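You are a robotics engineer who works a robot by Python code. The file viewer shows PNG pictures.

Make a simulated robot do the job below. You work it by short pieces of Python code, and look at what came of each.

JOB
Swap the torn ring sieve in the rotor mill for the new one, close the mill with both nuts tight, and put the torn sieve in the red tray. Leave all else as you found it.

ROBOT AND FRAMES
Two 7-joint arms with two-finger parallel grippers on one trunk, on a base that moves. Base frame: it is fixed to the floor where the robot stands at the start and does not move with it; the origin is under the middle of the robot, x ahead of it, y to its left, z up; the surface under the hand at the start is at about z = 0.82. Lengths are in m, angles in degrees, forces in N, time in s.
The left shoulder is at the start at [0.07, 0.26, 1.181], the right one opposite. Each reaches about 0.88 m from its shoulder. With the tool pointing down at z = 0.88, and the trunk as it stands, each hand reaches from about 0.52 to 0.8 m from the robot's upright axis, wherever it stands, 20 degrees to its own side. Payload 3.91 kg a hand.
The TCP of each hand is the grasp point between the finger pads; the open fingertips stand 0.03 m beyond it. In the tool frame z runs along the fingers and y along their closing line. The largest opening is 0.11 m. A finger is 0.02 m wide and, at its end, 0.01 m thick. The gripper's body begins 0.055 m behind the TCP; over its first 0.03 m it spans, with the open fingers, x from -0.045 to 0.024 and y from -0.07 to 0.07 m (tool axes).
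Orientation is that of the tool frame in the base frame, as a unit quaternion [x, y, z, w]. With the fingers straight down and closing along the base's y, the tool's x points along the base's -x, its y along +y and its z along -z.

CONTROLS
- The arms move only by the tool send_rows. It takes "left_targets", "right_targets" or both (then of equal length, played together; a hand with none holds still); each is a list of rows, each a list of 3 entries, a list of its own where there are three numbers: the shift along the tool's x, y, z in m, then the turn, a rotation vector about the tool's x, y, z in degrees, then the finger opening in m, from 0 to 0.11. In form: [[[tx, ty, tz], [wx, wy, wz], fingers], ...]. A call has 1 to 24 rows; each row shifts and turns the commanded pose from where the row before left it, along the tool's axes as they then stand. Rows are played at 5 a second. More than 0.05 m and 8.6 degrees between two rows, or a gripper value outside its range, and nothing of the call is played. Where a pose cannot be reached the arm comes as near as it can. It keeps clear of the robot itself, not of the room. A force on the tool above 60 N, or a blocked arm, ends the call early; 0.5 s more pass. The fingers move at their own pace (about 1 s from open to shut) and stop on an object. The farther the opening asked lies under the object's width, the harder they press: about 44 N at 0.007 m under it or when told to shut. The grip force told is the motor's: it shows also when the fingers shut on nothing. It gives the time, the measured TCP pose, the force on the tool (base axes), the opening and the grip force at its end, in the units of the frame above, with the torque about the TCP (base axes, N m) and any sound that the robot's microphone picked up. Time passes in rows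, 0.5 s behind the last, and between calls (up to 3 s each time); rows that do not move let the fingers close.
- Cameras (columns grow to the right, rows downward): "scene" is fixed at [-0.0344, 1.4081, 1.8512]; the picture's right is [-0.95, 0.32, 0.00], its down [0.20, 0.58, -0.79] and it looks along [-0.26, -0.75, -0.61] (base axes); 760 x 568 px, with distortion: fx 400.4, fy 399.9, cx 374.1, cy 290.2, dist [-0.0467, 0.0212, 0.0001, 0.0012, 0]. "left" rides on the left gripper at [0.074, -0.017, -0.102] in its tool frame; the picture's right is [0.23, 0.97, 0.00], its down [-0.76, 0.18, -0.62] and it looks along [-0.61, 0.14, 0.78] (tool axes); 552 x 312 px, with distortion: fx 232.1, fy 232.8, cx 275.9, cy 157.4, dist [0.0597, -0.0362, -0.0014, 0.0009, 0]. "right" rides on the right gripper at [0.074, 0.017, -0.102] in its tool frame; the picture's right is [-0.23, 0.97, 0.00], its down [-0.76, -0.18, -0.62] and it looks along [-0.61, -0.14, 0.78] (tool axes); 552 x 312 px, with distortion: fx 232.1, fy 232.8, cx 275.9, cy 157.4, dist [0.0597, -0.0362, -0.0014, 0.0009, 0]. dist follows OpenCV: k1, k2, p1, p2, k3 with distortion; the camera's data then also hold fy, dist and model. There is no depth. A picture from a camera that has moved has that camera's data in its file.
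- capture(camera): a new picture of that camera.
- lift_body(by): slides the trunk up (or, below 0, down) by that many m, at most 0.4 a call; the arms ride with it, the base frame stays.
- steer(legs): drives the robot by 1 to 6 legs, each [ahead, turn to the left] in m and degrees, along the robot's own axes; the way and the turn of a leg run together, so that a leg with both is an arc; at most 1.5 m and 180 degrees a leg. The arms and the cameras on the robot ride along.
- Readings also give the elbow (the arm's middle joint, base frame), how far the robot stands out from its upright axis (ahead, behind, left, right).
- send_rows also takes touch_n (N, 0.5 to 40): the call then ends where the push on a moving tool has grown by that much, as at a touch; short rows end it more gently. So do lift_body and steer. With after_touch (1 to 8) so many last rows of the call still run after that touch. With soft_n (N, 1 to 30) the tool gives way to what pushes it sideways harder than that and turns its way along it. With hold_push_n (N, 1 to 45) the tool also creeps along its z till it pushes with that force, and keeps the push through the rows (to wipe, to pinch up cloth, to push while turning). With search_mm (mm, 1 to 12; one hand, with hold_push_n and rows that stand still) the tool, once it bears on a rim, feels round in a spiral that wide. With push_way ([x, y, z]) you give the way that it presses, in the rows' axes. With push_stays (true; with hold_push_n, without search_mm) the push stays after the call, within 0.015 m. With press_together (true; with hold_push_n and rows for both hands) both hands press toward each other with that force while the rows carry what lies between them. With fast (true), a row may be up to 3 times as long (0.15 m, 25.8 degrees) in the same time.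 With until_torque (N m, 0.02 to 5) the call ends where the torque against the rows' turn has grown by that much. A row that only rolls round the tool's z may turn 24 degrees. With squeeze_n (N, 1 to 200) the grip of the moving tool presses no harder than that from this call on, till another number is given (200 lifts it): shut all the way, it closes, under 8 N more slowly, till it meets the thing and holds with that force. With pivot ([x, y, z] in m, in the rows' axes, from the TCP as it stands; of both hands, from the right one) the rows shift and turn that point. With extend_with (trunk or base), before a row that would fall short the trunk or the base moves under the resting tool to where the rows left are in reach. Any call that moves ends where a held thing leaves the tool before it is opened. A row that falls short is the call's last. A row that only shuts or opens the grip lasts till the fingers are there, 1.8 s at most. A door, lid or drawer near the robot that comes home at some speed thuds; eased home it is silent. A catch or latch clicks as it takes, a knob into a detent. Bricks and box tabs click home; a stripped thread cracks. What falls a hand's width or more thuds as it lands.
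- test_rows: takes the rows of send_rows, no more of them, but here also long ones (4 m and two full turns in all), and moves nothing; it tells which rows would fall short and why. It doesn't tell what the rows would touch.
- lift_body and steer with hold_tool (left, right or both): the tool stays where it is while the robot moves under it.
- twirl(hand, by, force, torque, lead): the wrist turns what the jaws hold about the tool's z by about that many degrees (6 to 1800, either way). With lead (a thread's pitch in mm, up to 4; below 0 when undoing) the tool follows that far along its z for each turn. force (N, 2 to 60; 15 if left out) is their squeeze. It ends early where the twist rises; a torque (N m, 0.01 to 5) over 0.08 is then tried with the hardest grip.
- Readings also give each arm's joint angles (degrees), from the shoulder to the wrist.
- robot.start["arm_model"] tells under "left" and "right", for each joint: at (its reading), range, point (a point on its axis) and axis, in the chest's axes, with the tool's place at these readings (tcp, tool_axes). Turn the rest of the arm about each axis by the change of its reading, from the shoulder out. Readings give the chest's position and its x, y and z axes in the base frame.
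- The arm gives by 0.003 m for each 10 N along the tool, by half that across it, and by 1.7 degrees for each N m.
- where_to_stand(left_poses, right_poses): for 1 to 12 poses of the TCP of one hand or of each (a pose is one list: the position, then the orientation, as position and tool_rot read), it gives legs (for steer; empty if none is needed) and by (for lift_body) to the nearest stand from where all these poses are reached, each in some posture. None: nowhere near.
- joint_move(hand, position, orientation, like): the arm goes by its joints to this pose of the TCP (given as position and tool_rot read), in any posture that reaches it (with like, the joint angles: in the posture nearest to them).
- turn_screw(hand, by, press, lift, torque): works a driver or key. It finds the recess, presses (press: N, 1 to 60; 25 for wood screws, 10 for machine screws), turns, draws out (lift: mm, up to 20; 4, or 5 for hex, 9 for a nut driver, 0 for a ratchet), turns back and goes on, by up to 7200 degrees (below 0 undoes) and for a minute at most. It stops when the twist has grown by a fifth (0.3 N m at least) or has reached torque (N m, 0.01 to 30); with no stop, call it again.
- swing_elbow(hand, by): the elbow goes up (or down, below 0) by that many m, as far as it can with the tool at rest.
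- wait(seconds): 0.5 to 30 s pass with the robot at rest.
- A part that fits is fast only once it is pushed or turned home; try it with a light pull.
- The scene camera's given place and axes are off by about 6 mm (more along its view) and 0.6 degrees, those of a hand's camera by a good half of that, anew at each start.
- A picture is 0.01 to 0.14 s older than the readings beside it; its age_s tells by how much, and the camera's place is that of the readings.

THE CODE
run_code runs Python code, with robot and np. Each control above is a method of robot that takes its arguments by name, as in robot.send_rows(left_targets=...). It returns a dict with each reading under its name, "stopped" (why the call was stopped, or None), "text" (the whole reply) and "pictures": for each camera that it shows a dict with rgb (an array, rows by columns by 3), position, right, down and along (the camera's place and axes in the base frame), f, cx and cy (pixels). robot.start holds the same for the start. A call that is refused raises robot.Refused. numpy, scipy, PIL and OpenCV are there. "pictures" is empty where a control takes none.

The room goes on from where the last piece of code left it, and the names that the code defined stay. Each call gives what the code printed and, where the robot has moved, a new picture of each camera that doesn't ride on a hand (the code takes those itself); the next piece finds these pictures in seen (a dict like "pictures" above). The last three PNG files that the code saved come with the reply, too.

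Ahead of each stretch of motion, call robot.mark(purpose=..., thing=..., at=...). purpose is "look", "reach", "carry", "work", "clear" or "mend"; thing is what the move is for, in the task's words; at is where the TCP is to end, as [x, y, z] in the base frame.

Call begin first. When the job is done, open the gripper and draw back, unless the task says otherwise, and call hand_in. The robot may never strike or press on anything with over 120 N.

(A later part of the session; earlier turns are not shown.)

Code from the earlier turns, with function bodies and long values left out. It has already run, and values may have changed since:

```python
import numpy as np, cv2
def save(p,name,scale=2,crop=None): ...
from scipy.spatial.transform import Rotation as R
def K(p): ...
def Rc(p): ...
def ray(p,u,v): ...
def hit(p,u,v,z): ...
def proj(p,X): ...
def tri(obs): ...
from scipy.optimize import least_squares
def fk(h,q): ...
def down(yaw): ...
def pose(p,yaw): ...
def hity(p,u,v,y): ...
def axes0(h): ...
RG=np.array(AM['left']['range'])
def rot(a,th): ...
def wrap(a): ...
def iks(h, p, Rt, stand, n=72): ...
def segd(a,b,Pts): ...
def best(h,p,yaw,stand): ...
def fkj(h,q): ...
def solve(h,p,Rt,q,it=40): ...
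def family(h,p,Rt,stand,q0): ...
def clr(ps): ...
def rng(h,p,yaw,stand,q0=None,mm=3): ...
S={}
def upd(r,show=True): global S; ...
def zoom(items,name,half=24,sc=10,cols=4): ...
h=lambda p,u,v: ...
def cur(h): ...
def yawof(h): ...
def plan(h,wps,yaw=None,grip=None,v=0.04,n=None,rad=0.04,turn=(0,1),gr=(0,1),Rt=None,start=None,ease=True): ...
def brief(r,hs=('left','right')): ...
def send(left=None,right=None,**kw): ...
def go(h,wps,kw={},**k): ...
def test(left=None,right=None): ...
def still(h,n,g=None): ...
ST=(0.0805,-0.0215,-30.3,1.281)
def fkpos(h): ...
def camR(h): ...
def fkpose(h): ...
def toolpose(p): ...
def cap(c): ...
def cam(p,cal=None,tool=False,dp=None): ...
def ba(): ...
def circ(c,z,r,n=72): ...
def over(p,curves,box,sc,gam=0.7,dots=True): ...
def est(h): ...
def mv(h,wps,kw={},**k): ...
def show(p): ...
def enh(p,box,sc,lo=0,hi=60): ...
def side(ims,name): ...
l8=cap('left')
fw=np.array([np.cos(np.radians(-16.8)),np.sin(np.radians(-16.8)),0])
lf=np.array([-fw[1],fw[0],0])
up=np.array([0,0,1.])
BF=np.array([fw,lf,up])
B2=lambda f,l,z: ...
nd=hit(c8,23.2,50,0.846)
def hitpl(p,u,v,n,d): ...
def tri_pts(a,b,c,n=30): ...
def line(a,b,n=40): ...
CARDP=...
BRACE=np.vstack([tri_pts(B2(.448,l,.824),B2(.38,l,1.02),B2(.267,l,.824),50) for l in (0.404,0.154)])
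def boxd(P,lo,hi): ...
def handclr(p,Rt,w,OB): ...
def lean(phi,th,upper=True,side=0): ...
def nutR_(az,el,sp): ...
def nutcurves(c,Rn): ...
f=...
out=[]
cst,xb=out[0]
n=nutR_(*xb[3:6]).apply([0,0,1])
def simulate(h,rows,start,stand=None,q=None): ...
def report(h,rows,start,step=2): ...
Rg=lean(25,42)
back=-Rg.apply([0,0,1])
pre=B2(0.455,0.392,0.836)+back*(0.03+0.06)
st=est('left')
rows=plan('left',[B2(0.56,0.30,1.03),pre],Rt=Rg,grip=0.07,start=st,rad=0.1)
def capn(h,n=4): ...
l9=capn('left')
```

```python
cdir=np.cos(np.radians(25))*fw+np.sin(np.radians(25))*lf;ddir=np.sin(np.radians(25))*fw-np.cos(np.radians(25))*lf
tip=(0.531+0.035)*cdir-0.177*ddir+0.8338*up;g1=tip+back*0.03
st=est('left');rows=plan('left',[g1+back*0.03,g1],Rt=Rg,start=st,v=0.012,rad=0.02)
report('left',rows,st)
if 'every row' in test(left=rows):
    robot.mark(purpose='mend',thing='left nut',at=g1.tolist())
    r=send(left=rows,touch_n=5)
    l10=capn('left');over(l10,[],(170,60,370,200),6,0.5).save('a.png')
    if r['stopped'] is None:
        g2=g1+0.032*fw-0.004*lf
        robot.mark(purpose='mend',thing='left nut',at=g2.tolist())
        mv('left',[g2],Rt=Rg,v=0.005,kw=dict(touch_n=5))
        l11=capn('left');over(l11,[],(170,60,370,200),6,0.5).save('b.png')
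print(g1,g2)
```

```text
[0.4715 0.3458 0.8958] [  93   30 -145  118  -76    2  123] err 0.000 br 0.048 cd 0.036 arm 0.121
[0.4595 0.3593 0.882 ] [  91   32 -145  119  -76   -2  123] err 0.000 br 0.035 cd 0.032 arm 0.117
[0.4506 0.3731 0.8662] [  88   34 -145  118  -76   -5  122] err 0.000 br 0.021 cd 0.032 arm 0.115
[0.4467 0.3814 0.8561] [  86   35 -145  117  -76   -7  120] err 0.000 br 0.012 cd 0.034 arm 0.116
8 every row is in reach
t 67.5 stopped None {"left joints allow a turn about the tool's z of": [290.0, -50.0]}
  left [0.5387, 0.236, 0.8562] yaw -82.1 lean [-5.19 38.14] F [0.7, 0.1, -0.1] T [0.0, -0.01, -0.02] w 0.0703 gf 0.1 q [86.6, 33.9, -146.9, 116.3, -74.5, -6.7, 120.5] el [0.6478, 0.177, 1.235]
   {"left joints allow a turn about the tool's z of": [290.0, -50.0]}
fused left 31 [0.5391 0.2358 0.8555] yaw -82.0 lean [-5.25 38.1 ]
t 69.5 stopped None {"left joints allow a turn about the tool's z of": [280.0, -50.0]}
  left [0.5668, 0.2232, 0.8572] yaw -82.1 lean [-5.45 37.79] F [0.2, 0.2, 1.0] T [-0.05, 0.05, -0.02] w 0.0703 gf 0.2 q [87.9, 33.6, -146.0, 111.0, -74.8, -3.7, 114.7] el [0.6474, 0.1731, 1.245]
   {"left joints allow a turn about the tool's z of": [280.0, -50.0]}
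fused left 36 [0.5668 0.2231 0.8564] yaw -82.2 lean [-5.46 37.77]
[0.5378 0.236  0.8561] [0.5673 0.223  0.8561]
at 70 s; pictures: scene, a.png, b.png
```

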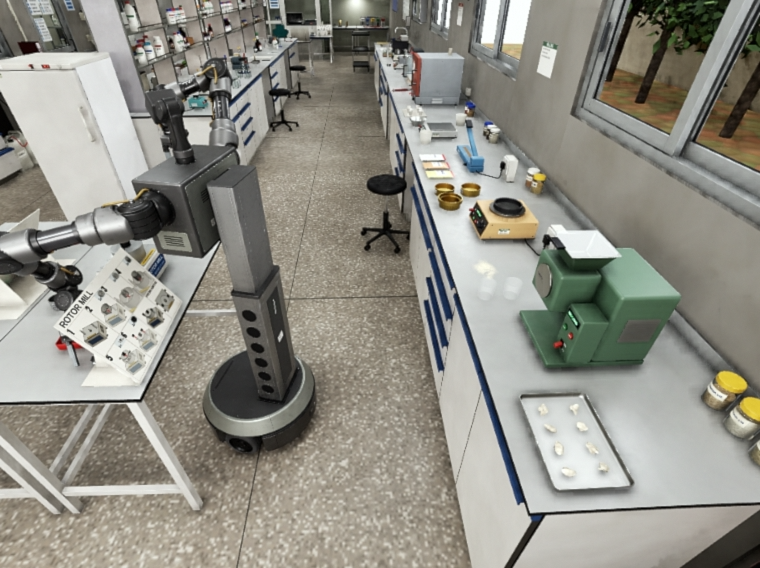

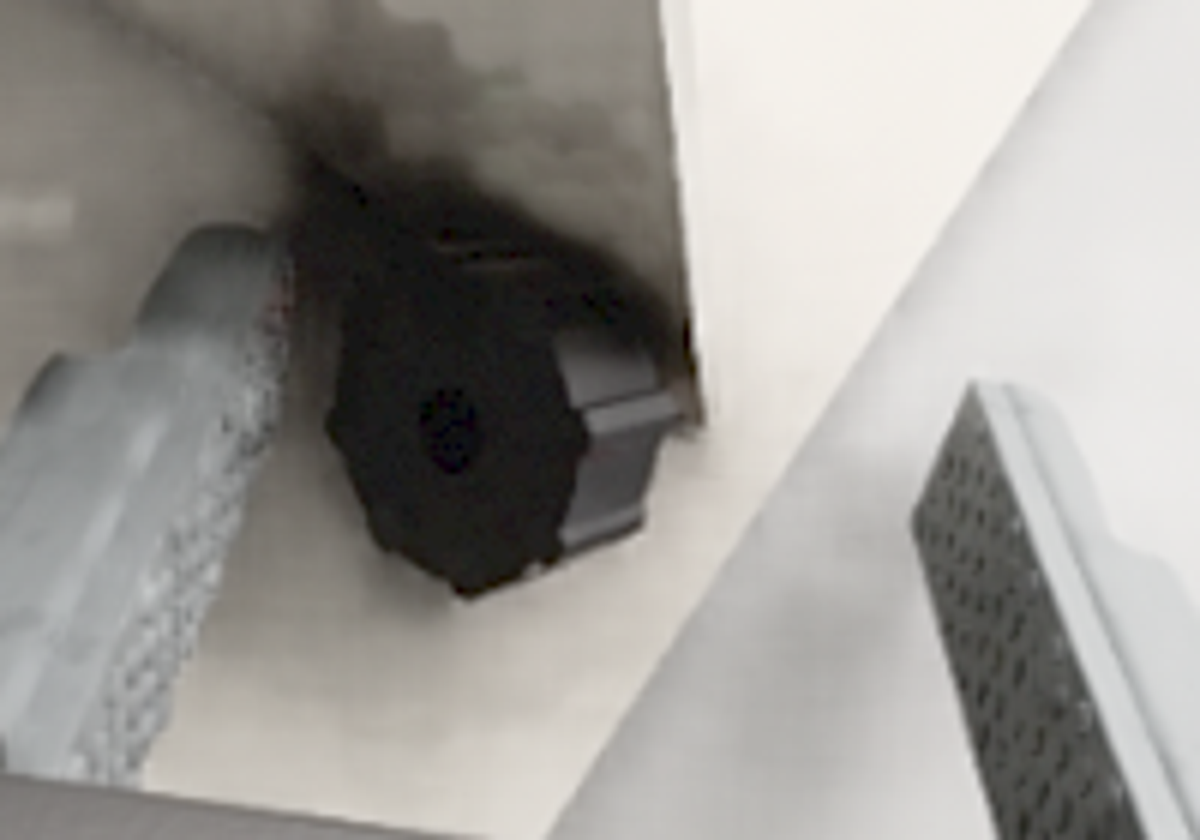

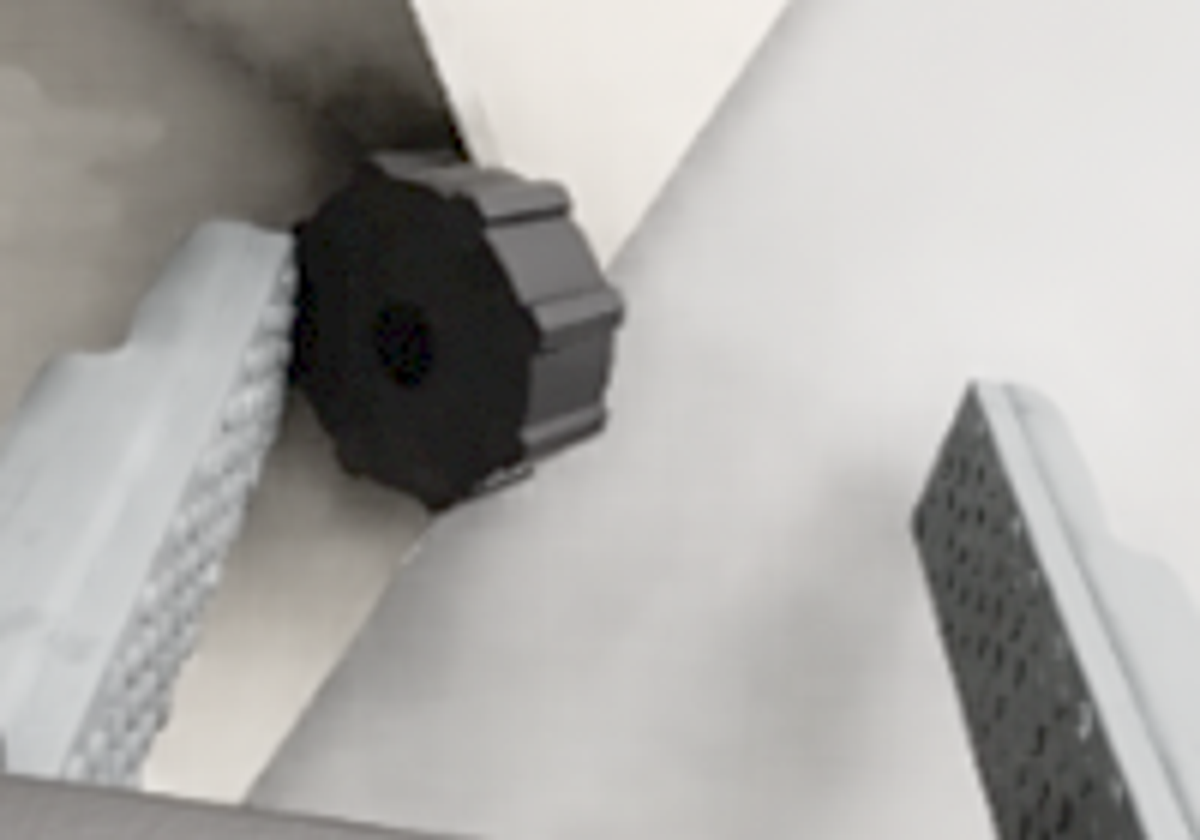

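```python
def unz(pts,box,sc): return np.array(pts,float)/sc+box[:2]-0.5
def fitnut(p,hole,top,bot,box,sc,c0,az,el,floor=None):
    c=cam(p);hole=unz(hole,box,sc);ti=list(top);bi=list(bot);T=unz(list(top.values()),box,sc);Bt=unz(list(bot.values()),box,sc) if bot else None
    out=[]
    for sg in (1,-1):
        t=sg*np.radians(np.arange(8)*45);L=np.c_[.0172*np.cos(t),.0172*np.sin(t),np.zeros(8)]
        def f(x):
            Rn=R.from_rotvec(x[3:6])
            e=[(proj(c,x[:3]+Rn.apply(L[ti]))-T).ravel(),2*(proj(c,x[:3])[0]-hole)]
            if bot: e.append((proj(c,x[:3]+Rn.apply(L[bi]-[0,0,.014]))-Bt).ravel())
            if floor: e.append([((x[:3]+Rn.apply(circ([0,0],-.014,.0165)))[:,2].min()-floor)/0.001])
            return np.concatenate(e)
        for sp in range(0,360,60):
            s=least_squares(f,np.r_[c0,nutR_(az,el,sp).as_rotvec()],x_scale=[.001]*3+[.03]*3)
            if R.from_rotvec(s.x[3:]).apply([0,0,1])@(c['position']-s.x[:3])>0: out.append((s.cost,s.x))
    out.sort(key=lambda a:a[0]);cst,x=out[0];Rn=R.from_rotvec(x[3:]);n=BF@Rn.apply([0,0,1])
    print('cost %.1f'%cst,'face',x[:3],'bench',BF@x[:3],'n',n,'az %.1f tilt %.1f'%(np.degrees(np.arctan2(n[1],n[0]))%360,np.degrees(np.arccos(n[2]))))
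    return x[:3],Rn
bx=(170,60,370,200)
cn,Rn=fitnut(l11,(405,346),dict(enumerate([(365,168),(470,205),(537,335),(523,452),(440,510),(348,468)])),dict(enumerate([(465,155),(565,195),(622,310),(605,425),(530,475)])),bx,6,xb[:3]+0.02*fw,230,43,0.8237)
over(l11,nutcurves(cn,Rn),bx,6,0.5).save('a.png')
t,Rt=l11['tp'];print(Rt.inv().apply(cn-t),Rt.inv().apply(Rn.apply([0,0,1])))
```

```text
cost 5.7 face [0.5414 0.2374 0.844 ] bench [0.4496 0.3837 0.844 ] n [-0.3557 -0.6711  0.6505] az 242.1 tilt 49.4
[ 0.0048 -0.0232  0.0211] [ 0.0886 -0.6066 -0.7901]
at 70 s; pictures: a.png
```

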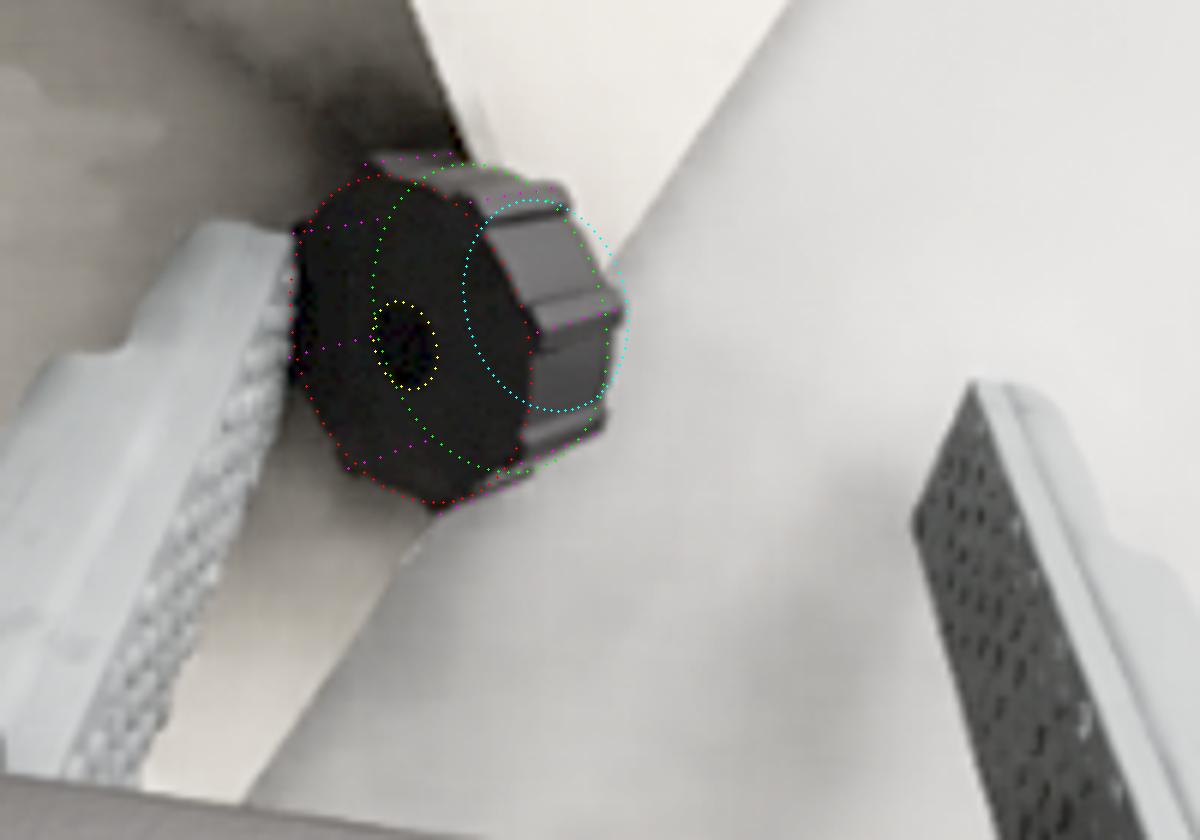

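```python
g3=g2+0.066*(np.cos(np.radians(20))*fw+np.sin(np.radians(20))*lf)-0.001*up
robot.mark(purpose='mend',thing='left nut',at=g3.tolist())
mv('left',[g3],Rt=Rg,v=0.005,kw=dict(touch_n=5))
l12=capn('left');over(l12,[],bx,6,0.5).save('b.png');save(l12,'a.png',2)
```

```text
t 73.1 stopped None {"left joints allow a turn about the tool's z of": [270.0, -70.0]}
  left [0.6321, 0.2261, 0.8547] yaw -81.5 lean [-5.79 38.01] F [-0.5, 0.1, -0.5] T [0.06, 0.02, -0.03] w 0.0703 gf 0.1 q [89.0, 34.0, -146.7, 97.0, -74.5, 0.9, 100.8] el [0.6493, 0.1761, 1.251]
   {"left joints allow a turn about the tool's z of": [270.0, -70.0]}
fused left 41 [0.6322 0.2262 0.8543] yaw -81.6 lean [-5.78 37.99]
at 73 s; pictures: scene, b.png, a.png
```

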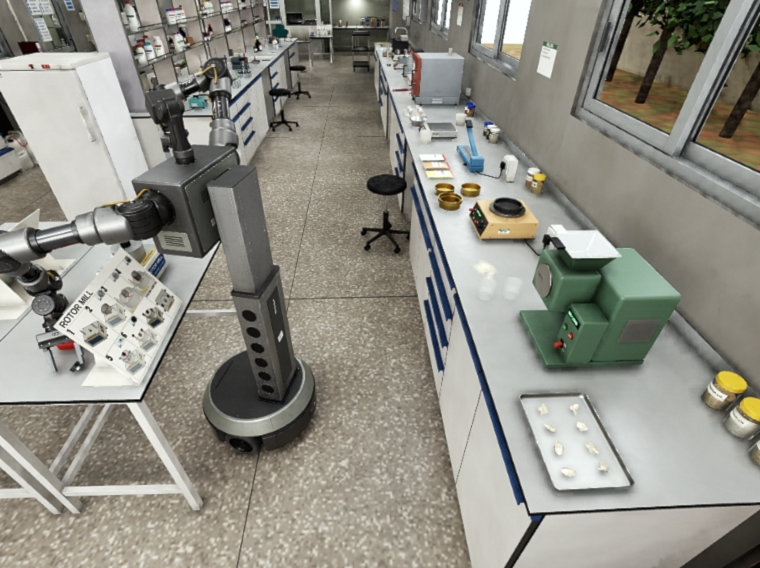

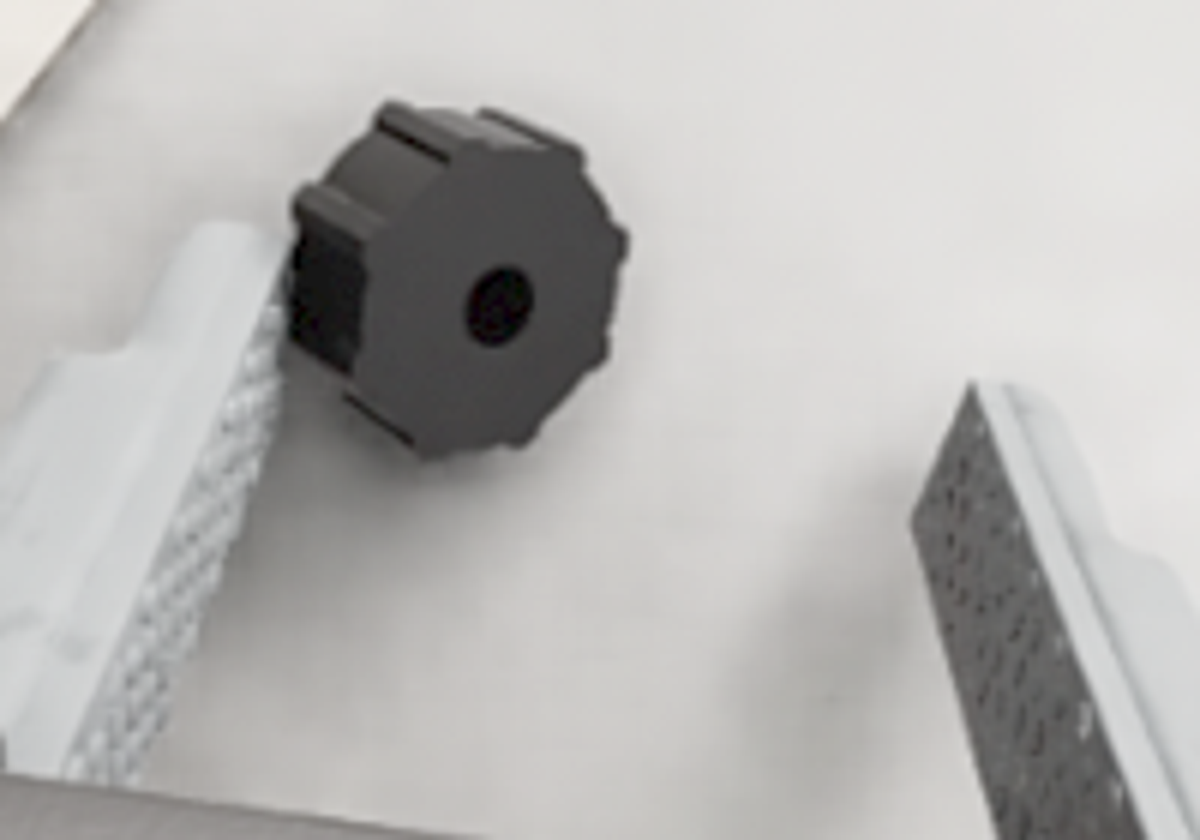

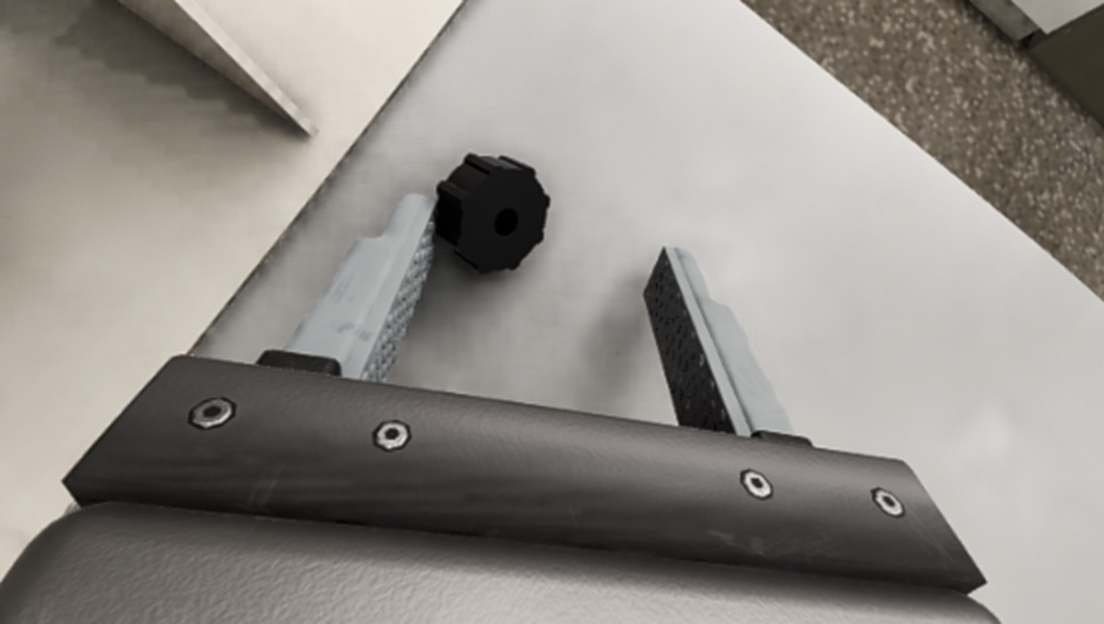

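```python
tp_={0:(575,152),1:(465,147),2:(372,243),3:(355,385),4:(425,457),5:(520,443),6:(605,355),7:(626,238)}
bt_={0:(487,112),1:(388,107),2:(299,195),3:(292,335),4:(348,402)}
for fl in (None,0.82):
    cn,Rn=fitnut(l12,(499,306),tp_,bt_,bx,6,B2(0.52,0.41,0.84),300,43,fl)
over(l12,nutcurves(cn,Rn),bx,6,0.5).save('a.png')
t,Rt=l12['tp'];print(Rt.inv().apply(cn-t),Rt.inv().apply(Rn.apply([0,0,1])),np.degrees(np.arctan2(*Rt.inv().apply(Rn.apply([1,0,0]))[[1,0]]))%45)
```

```text
cost 4.2 face [0.614  0.2482 0.8383] bench [0.516  0.415  0.8383] n [ 0.7447 -0.0875  0.6616] az 353.3 tilt 48.6
cost 6.0 face [0.6141 0.2476 0.8405] bench [0.5164 0.4145 0.8405] n [ 0.7481 -0.0862  0.6579] az 353.4 tilt 48.9
[ 0.0084 -0.0147  0.0262] [ 0.1469  0.6381 -0.7558] 17.662368130289234
at 73 s; pictures: a.png
```

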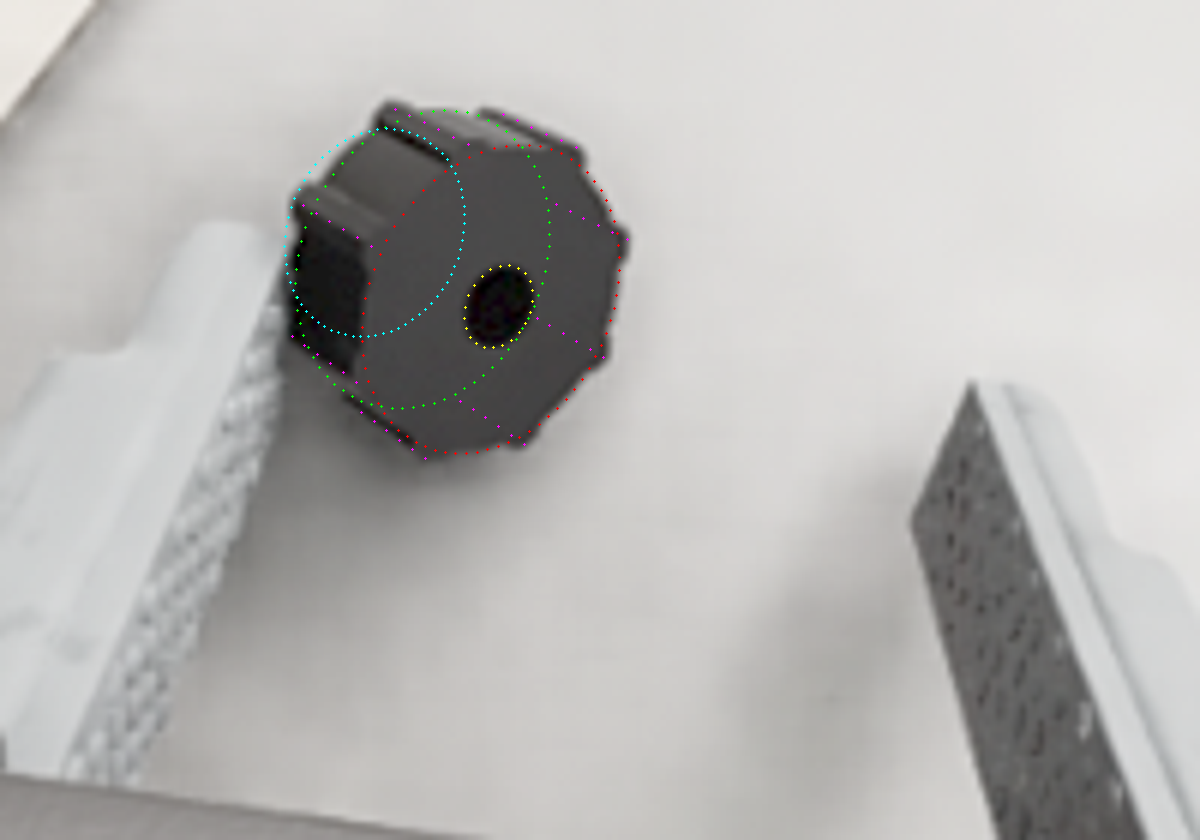

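```python
nn=Rn.apply([0,0,1]);Rg2=lean(83.4,48.8)
print(Rg2.apply([0,0,-1]),nn,np.degrees(np.arctan2(*Rg2.inv().apply(Rn.apply([1,0,0]))[[1,0]]))%45)
gp=cn+nn*0.016
st=est('left')
rows=plan('left',[st[0]-0.004*cdir+0.02*back+0.012*up,gp+nn*0.045+0.01*up,gp+nn*0.028],Rt=Rg2,grip=0.055,start=st,rad=0.02,turn=(0.2,0.95),gr=(0.4,1),v=0.02)
NUT=np.vstack(nutcurves(cn,Rn))
for p,Rt,g,q,ps,e in simulate('left',rows,st): print(BF@p,np.round(q),round(e,3),handclr(p,Rt,g,NUT)[0],handclr(p,Rt,g,CARDP).min(),round(clr(ps),3))
t_=test(left=rows)
```

```text
[ 0.6905 -0.2988  0.6587] [ 0.6913 -0.2987  0.6579] 22.76825742075077
[0.54   0.3979 0.857 ] [  89.   35. -145.   97.  -76.    0.  101.] 0.0 0.001 0.115 0.162
[0.5404 0.3952 0.8622] [  90.   35. -145.   98.  -77.    1.  101.] 0.0 0.003 0.113 0.164
[0.5412 0.3922 0.869 ] [  90.   35. -144.   97.  -78.    3.  102.] 0.0 0.01 0.112 0.167
[0.5432 0.3907 0.8759] [  90.   35. -143.   93.  -79.   10.  103.] 0.0 0.017 0.117 0.167
[0.5468 0.3923 0.8821] [  90.   36. -143.   88.  -80.   16.  103.] 0.0 0.019 0.121 0.167
[0.5514 0.3968 0.8856] [  90.   36. -142.   82.  -81.   23.  103.] 0.0 0.023 0.127 0.165
[0.5557 0.4026 0.8871] [  89.   36. -144.   75.  -82.   30.  102.] 0.0 0.027 0.135 0.162
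[0.5569 0.4083 0.8836] [  87.   36. -145.   68.  -82.   36.  102.] 0.012 0.026 0.144 0.155
[0.5538 0.4101 0.8771] [  85.   36. -145.   63.  -82.   43.  103.] 0.031 0.022 0.151 0.147
[0.5508 0.4105 0.872 ] [  83.   36. -145.   59.  -82.   47.  104.] 0.042 0.02 0.155 0.14
[0.5493 0.4107 0.8695] [  82.   36. -145.   59.  -82.   47.  104.] 0.032 0.018 0.155 0.139
11 every row is in reach
at 73 s; pictures: scene
```

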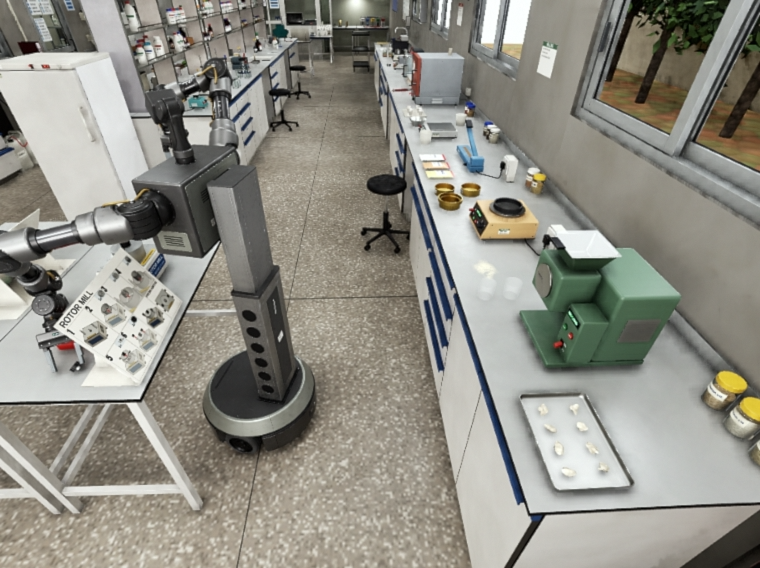

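```python
hc=cn-nn*0.007
for th in (25,30,35,40,48.8):
    Rt=lean(83.4,th);p=hc-Rt.apply([0,0,0.023])
    F=family('left',p,Rt.as_matrix(),ST,[82,36,-145,59,-82,47,104])
    Q=np.array([f_[0] for f_ in F]);m=np.minimum(Q-RG[:,0],RG[:,1]-Q).min(1);i=np.argmax(m);print(th,m[i],np.round(Q[i]),clr(F[i][1]))
```

```text
25 15.363426122748251 [  88.   61. -130.   95.  -69.   12.  128.] 0.15201647758529765
30 12.939479930435951 [  87.   57. -131.   89.  -71.   18.  126.] 0.15763427934963908
35 11.405145330551818 [  87.   52. -136.   84.  -71.   24.  124.] 0.15788001294377996
40 9.31274206757763 [  86.   48. -138.   78.  -74.   31.  120.] 0.1516892236913949
48.8 3.5196047769801737 [  81.   39. -142.   63.  -80.   42.  109.] 0.13288398362827353
at 73 s; pictures: none, as the robot has not moved
```

```python
Rg2=lean(83.4,40);bk=Rg2.apply([0,0,-1]);gp=hc+bk*0.0235
st=est('left')
rows=plan('left',[st[0]-0.006*cdir+0.02*back+0.012*up,gp+bk*0.048+0.005*up,gp+bk*0.028],Rt=Rg2,grip=0.052,start=st,rad=0.02,turn=(0.2,0.95),gr=(0.4,1),v=0.02)
print([ (round(e,3),handclr(p,Rt,g,NUT)[0]) for p,Rt,g,q,ps,e in simulate('left',rows,st)])
if 'every row' in test(left=rows):
    robot.mark(purpose='mend',thing='left nut',at=gp.tolist())
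    send(left=rows)
    l13=capn('left');over(l13,nutcurves(cn,Rn),bx,6,0.5).save('a.png')
```

```text
[(np.float64(0.0), np.float64(0.001)), (np.float64(0.0), np.float64(0.003)), (np.float64(0.0), np.float64(0.01)), (np.float64(0.0), np.float64(0.018)), (np.float64(0.0), np.float64(0.019)), (np.float64(0.0), np.float64(0.023)), (np.float64(0.0), np.float64(0.027)), (np.float64(0.0), np.float64(0.026)), (np.float64(0.0), np.float64(0.022)), (np.float64(0.0), np.float64(0.019)), (np.float64(0.0), np.float64(0.017))]
11 every row is in reach
t 75.8 stopped None {"left joints allow a turn about the tool's z of": [290.0, -50.0]}
  left [0.6412, 0.2364, 0.8766] yaw -23.6 lean [-33.79  14.64] F [-0.5, 0.0, 0.6] T [0.0, -0.02, 0.04] w 0.0525 gf 0.0 q [88.5, 46.4, -138.4, 75.1, -77.0, 33.2, 116.7] el [0.6412, 0.2545, 1.2471]
   {"left joints allow a turn about the tool's z of": [290.0, -50.0]}
fused left 47 [0.6414 0.2366 0.8765] yaw -23.6 lean [-33.76  14.68]
at 76 s; pictures: scene, a.png
```

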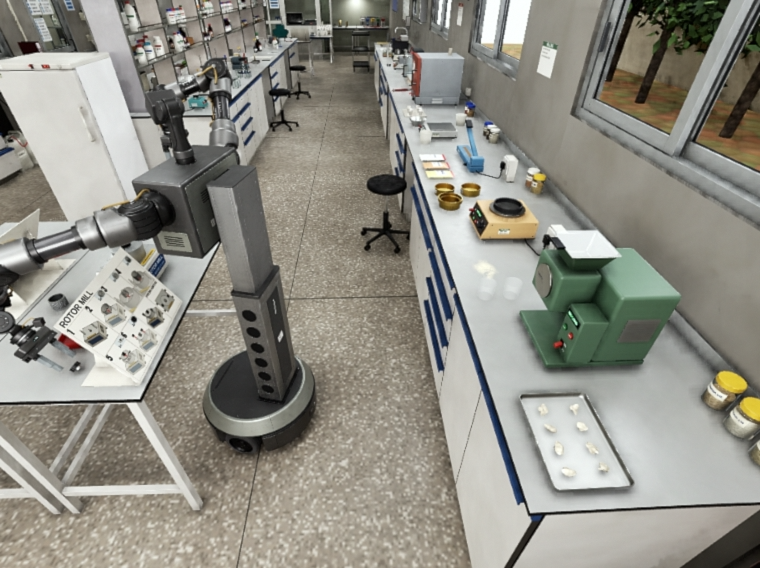

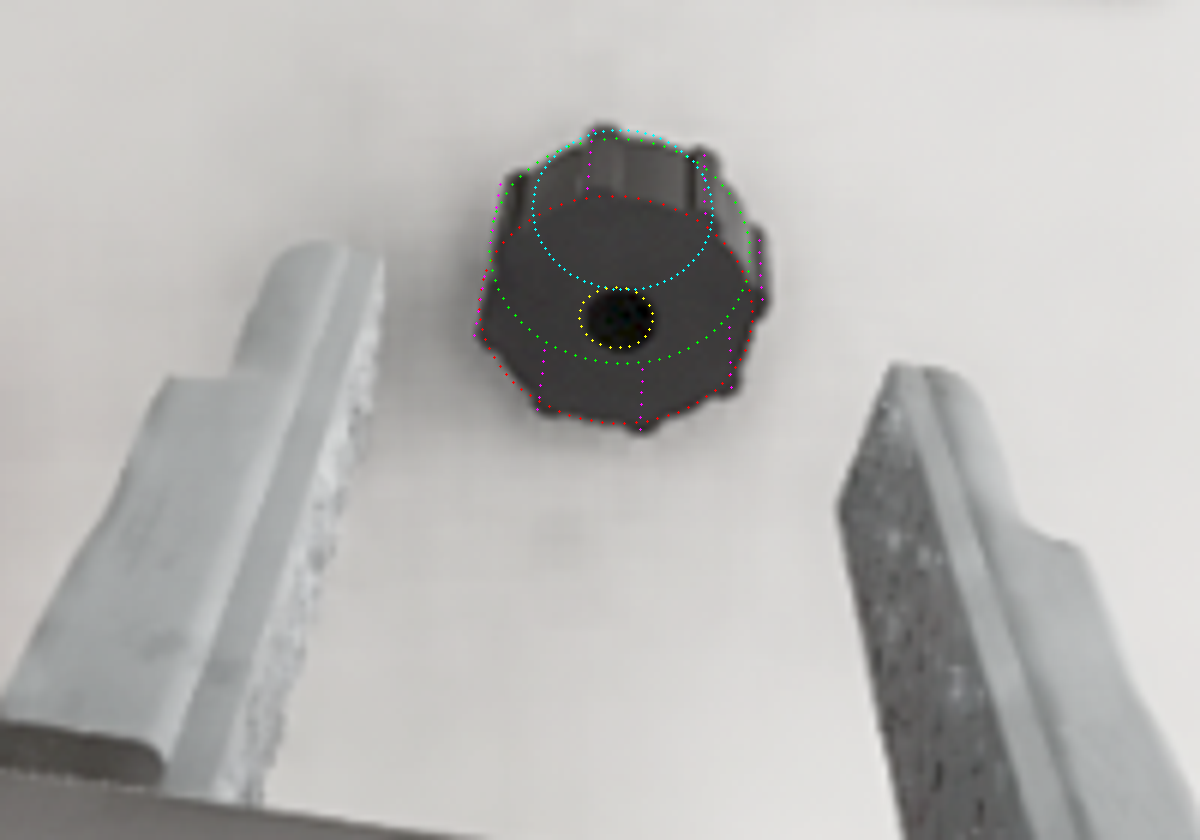

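```python
gp=hc+bk*0.0215+Rg2.apply([0,0.0005,0])
robot.mark(purpose='mend',thing='left nut',at=gp.tolist())
r=mv('left',[gp],Rt=Rg2,v=0.008,kw=dict(touch_n=5))
if r['stopped'] is None:
    send(left=still('left',2,0.0),squeeze_n=20)
    l14=capn('left');over(l14,nutcurves(cn,Rn),bx,6,0.5).save('a.png')
```

```text
t 77.6 stopped None {"left joints allow a turn about the tool's z of": [290.0, -50.0]}
  left [0.6216, 0.2449, 0.8509] yaw -23.7 lean [-33.66  14.76] F [0.4, 0.1, 0.0] T [0.01, 0.01, -0.03] w 0.0525 gf 0.0 q [85.1, 48.4, -136.7, 78.0, -74.0, 29.7, 119.6] el [0.6331, 0.2637, 1.2339]
   {"left joints allow a turn about the tool's z of": [290.0, -50.0]}
t 79.5 stopped None {"left joints allow a turn about the tool's z of": [290.0, -50.0]}
  left [0.6221, 0.2446, 0.8504] yaw -23.6 lean [-33.68  14.73] F [0.3, -0.3, 1.1] T [-0.01, 0.01, 0.02] w 0.0287 gf 16.6 q [85.0, 48.2, -136.8, 77.6, -74.0, 29.9, 119.5] el [0.6366, 0.266, 1.2351]
   {'left_mean force': [0.05, -0.02, 0.2], "left joints allow a turn about the tool's z of": [290.0, -50.0]}
fused left 52 [0.6217 0.2447 0.8511] yaw -23.5 lean [-33.72  14.71]
at 80 s; pictures: scene, a.png
```

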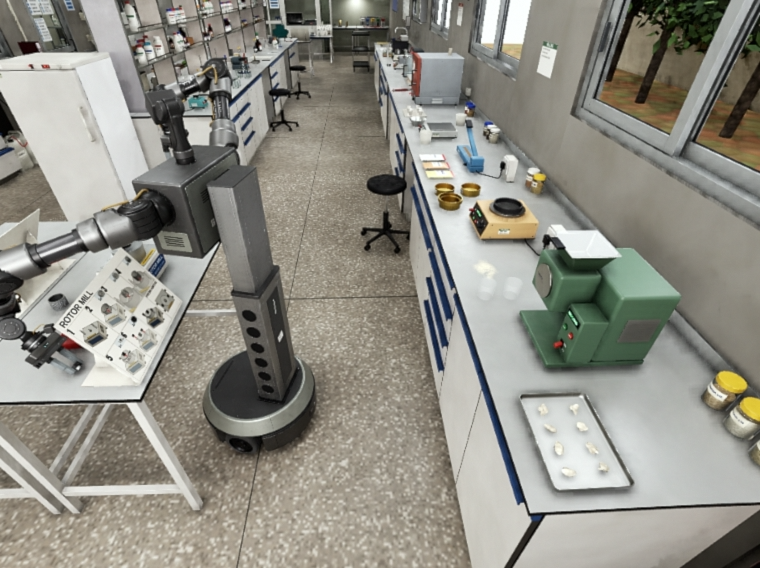

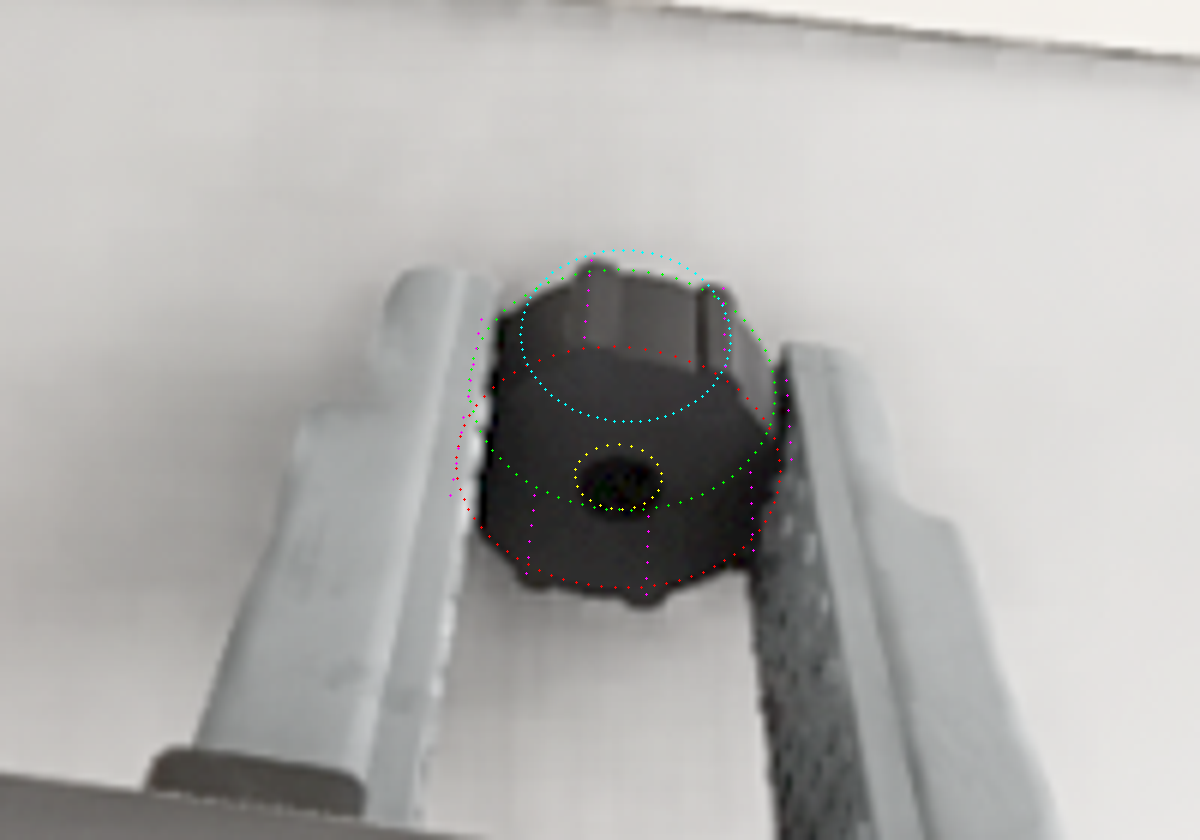

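```python
Rup=lean(83.4,-8.8)
robot.mark(purpose='mend',thing='left nut',at=[0.645,-0.095,0.856])
p1=gp+0.045*fw+0.055*up-0.01*lf
mv('left',[gp+0.025*up+0.005*fw,p1],Rt=R.from_euler('z',-20,degrees=True)*Rup,v=0.012,turn=(0.2,1),rad=0.02)
l15=capn('left');side([over(l14,[],(230,90,320,175),9,0.5),over(l15,[],(230,90,320,175),9,0.5)],'a.png')
```

```text
t 82.0 stopped None {"left joints allow a turn about the tool's z of": [280.0, -60.0]}
  left [0.6619, 0.2229, 0.9083] yaw -43.3 lean [ 6.38 -6.22] F [0.2, 0.1, -0.3] T [0.01, 0.01, -0.02] w 0.0287 gf 17.1 q [95.1, 80.2, -121.7, 114.6, -56.4, -12.7, 107.3] el [0.5363, 0.4398, 1.27]
   {"left joints allow a turn about the tool's z of": [280.0, -60.0]}
fused left 57 [0.6625 0.2225 0.9079] yaw -43.3 lean [ 6.4  -6.21]
at 82 s; pictures: scene, a.png
```

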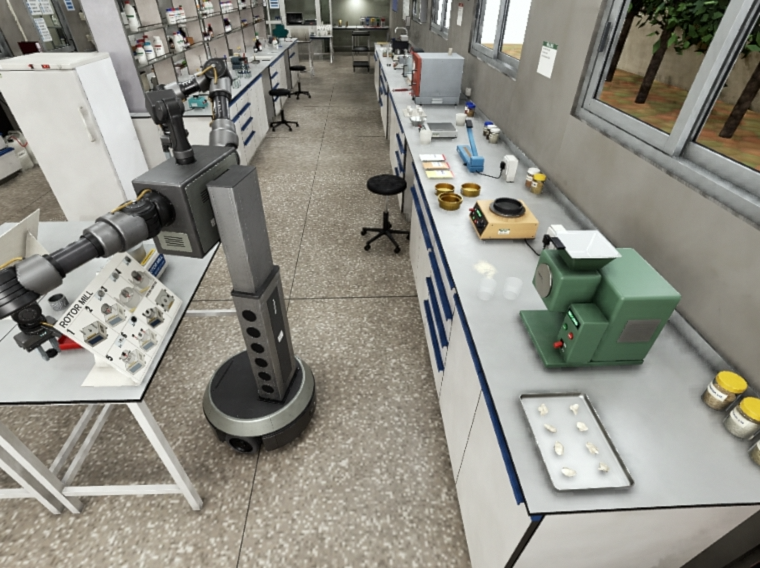

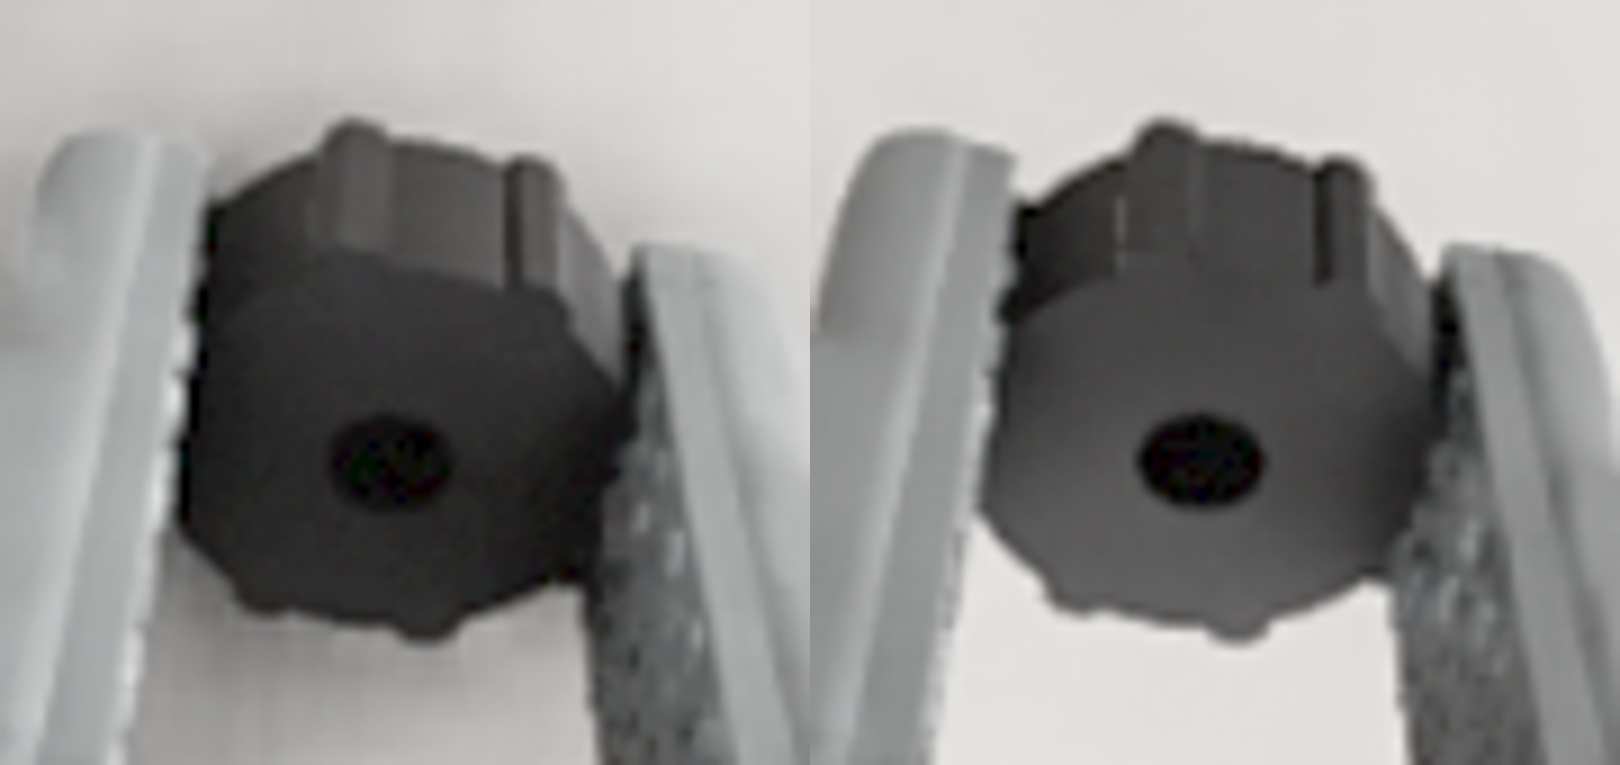

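```python
PL=np.array([0.648,-0.092])
Rp=R.from_euler('z',-130,degrees=True)*Rup
st=est('left');rows=plan('left',[[PL[0],PL[1],0.915],[PL[0],PL[1],0.865]],Rt=Rp,start=st,v=0.03,rad=0.04,turn=(0,0.93))
report('left',rows,st,3)
if 'every row' in test(left=rows):
    robot.mark(purpose='carry',thing='left nut',at=[float(PL[0]),float(PL[1]),0.855])
    r=send(left=rows)
    l16=capn('left');save(l16,'a.png',2.5)
    if r['stopped'] is None:
        r=mv('left',[[PL[0],PL[1],0.849]],Rt=Rp,n=10,ease=False,kw=dict(touch_n=2.5))
        l17=capn('left');over(l17,[],bx,6,0.5).save('b.png')
```

```text
[0.5723 0.3951 0.9081] [  95   79 -122  115  -56  -12  105] err 0.000 br 0.062 cd 0.06 arm 0.126
[0.589  0.329  0.9097] [  94   69 -121  115  -55  -10   92] err 0.000 br 0.093 cd 0.09 arm 0.151
[0.6068 0.2583 0.9113] [  94   58 -121  112  -55   -6   77] err 0.000 br 0.151 cd 0.131 arm 0.180
[0.6247 0.1875 0.913 ] [  94   45 -121  106  -55    0   60] err 0.000 br 0.145 cd 0.148 arm 0.184
[0.6424 0.1171 0.9109] [  94   32 -121   96  -55    7   40] err 0.000 br 0.161 cd 0.166 arm 0.186
[0.6469 0.0992 0.865 ] [  89   27 -124   88  -52    8   29] err 0.000 br 0.154 cd 0.196 arm 0.169
16 every row is in reach
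t 85.6 stopped None {"left joints allow a turn about the tool's z of": [210.0, -150.0]}
  left [0.6488, -0.092, 0.8655] yaw -153.2 lean [-7.91 -3.76] F [-0.2, 0.0, 0.0] T [0.0, 0.02, 0.01] w 0.0287 gf 17.0 q [89.8, 26.6, -124.3, 88.3, -51.5, 8.4, 29.4] el [0.6455, 0.1185, 1.2611]
   {"left joints allow a turn about the tool's z of": [210.0, -150.0]}
fused left 62 [ 0.6484 -0.0927  0.8653] yaw -153.2 lean [-7.81 -3.77]
t 87.8 stopped stopped in row 8 (left hand): the force on the tool changed by as much as was asked; the commanded pose now lies on the row's line, as far along as the tool got {"left joints allow a turn about the tool's z of": [210.0, -160.0], 'stopped in row 8 (left hand)': "the force on the tool changed by as much as was asked; the commanded pose now lies on the row's line, as far along as the tool got"}
  left [0.6477, -0.0921, 0.8538] yaw -153.1 lean [-7.8  -3.74] F [-0.1, 0.7, -0.6] T [-0.01, -0.01, 0.0] w 0.0287 gf 16.9 q [88.5, 26.4, -124.4, 87.3, -50.9, 7.8, 28.9] el [0.6469, 0.1182, 1.2509]
   {"left joints allow a turn about the tool's z of": [210.0, -160.0]}
fused left 67 [ 0.6481 -0.0919  0.8545] yaw -153.1 lean [-7.75 -3.71]
at 88 s; pictures: scene, a.png, b.png
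```

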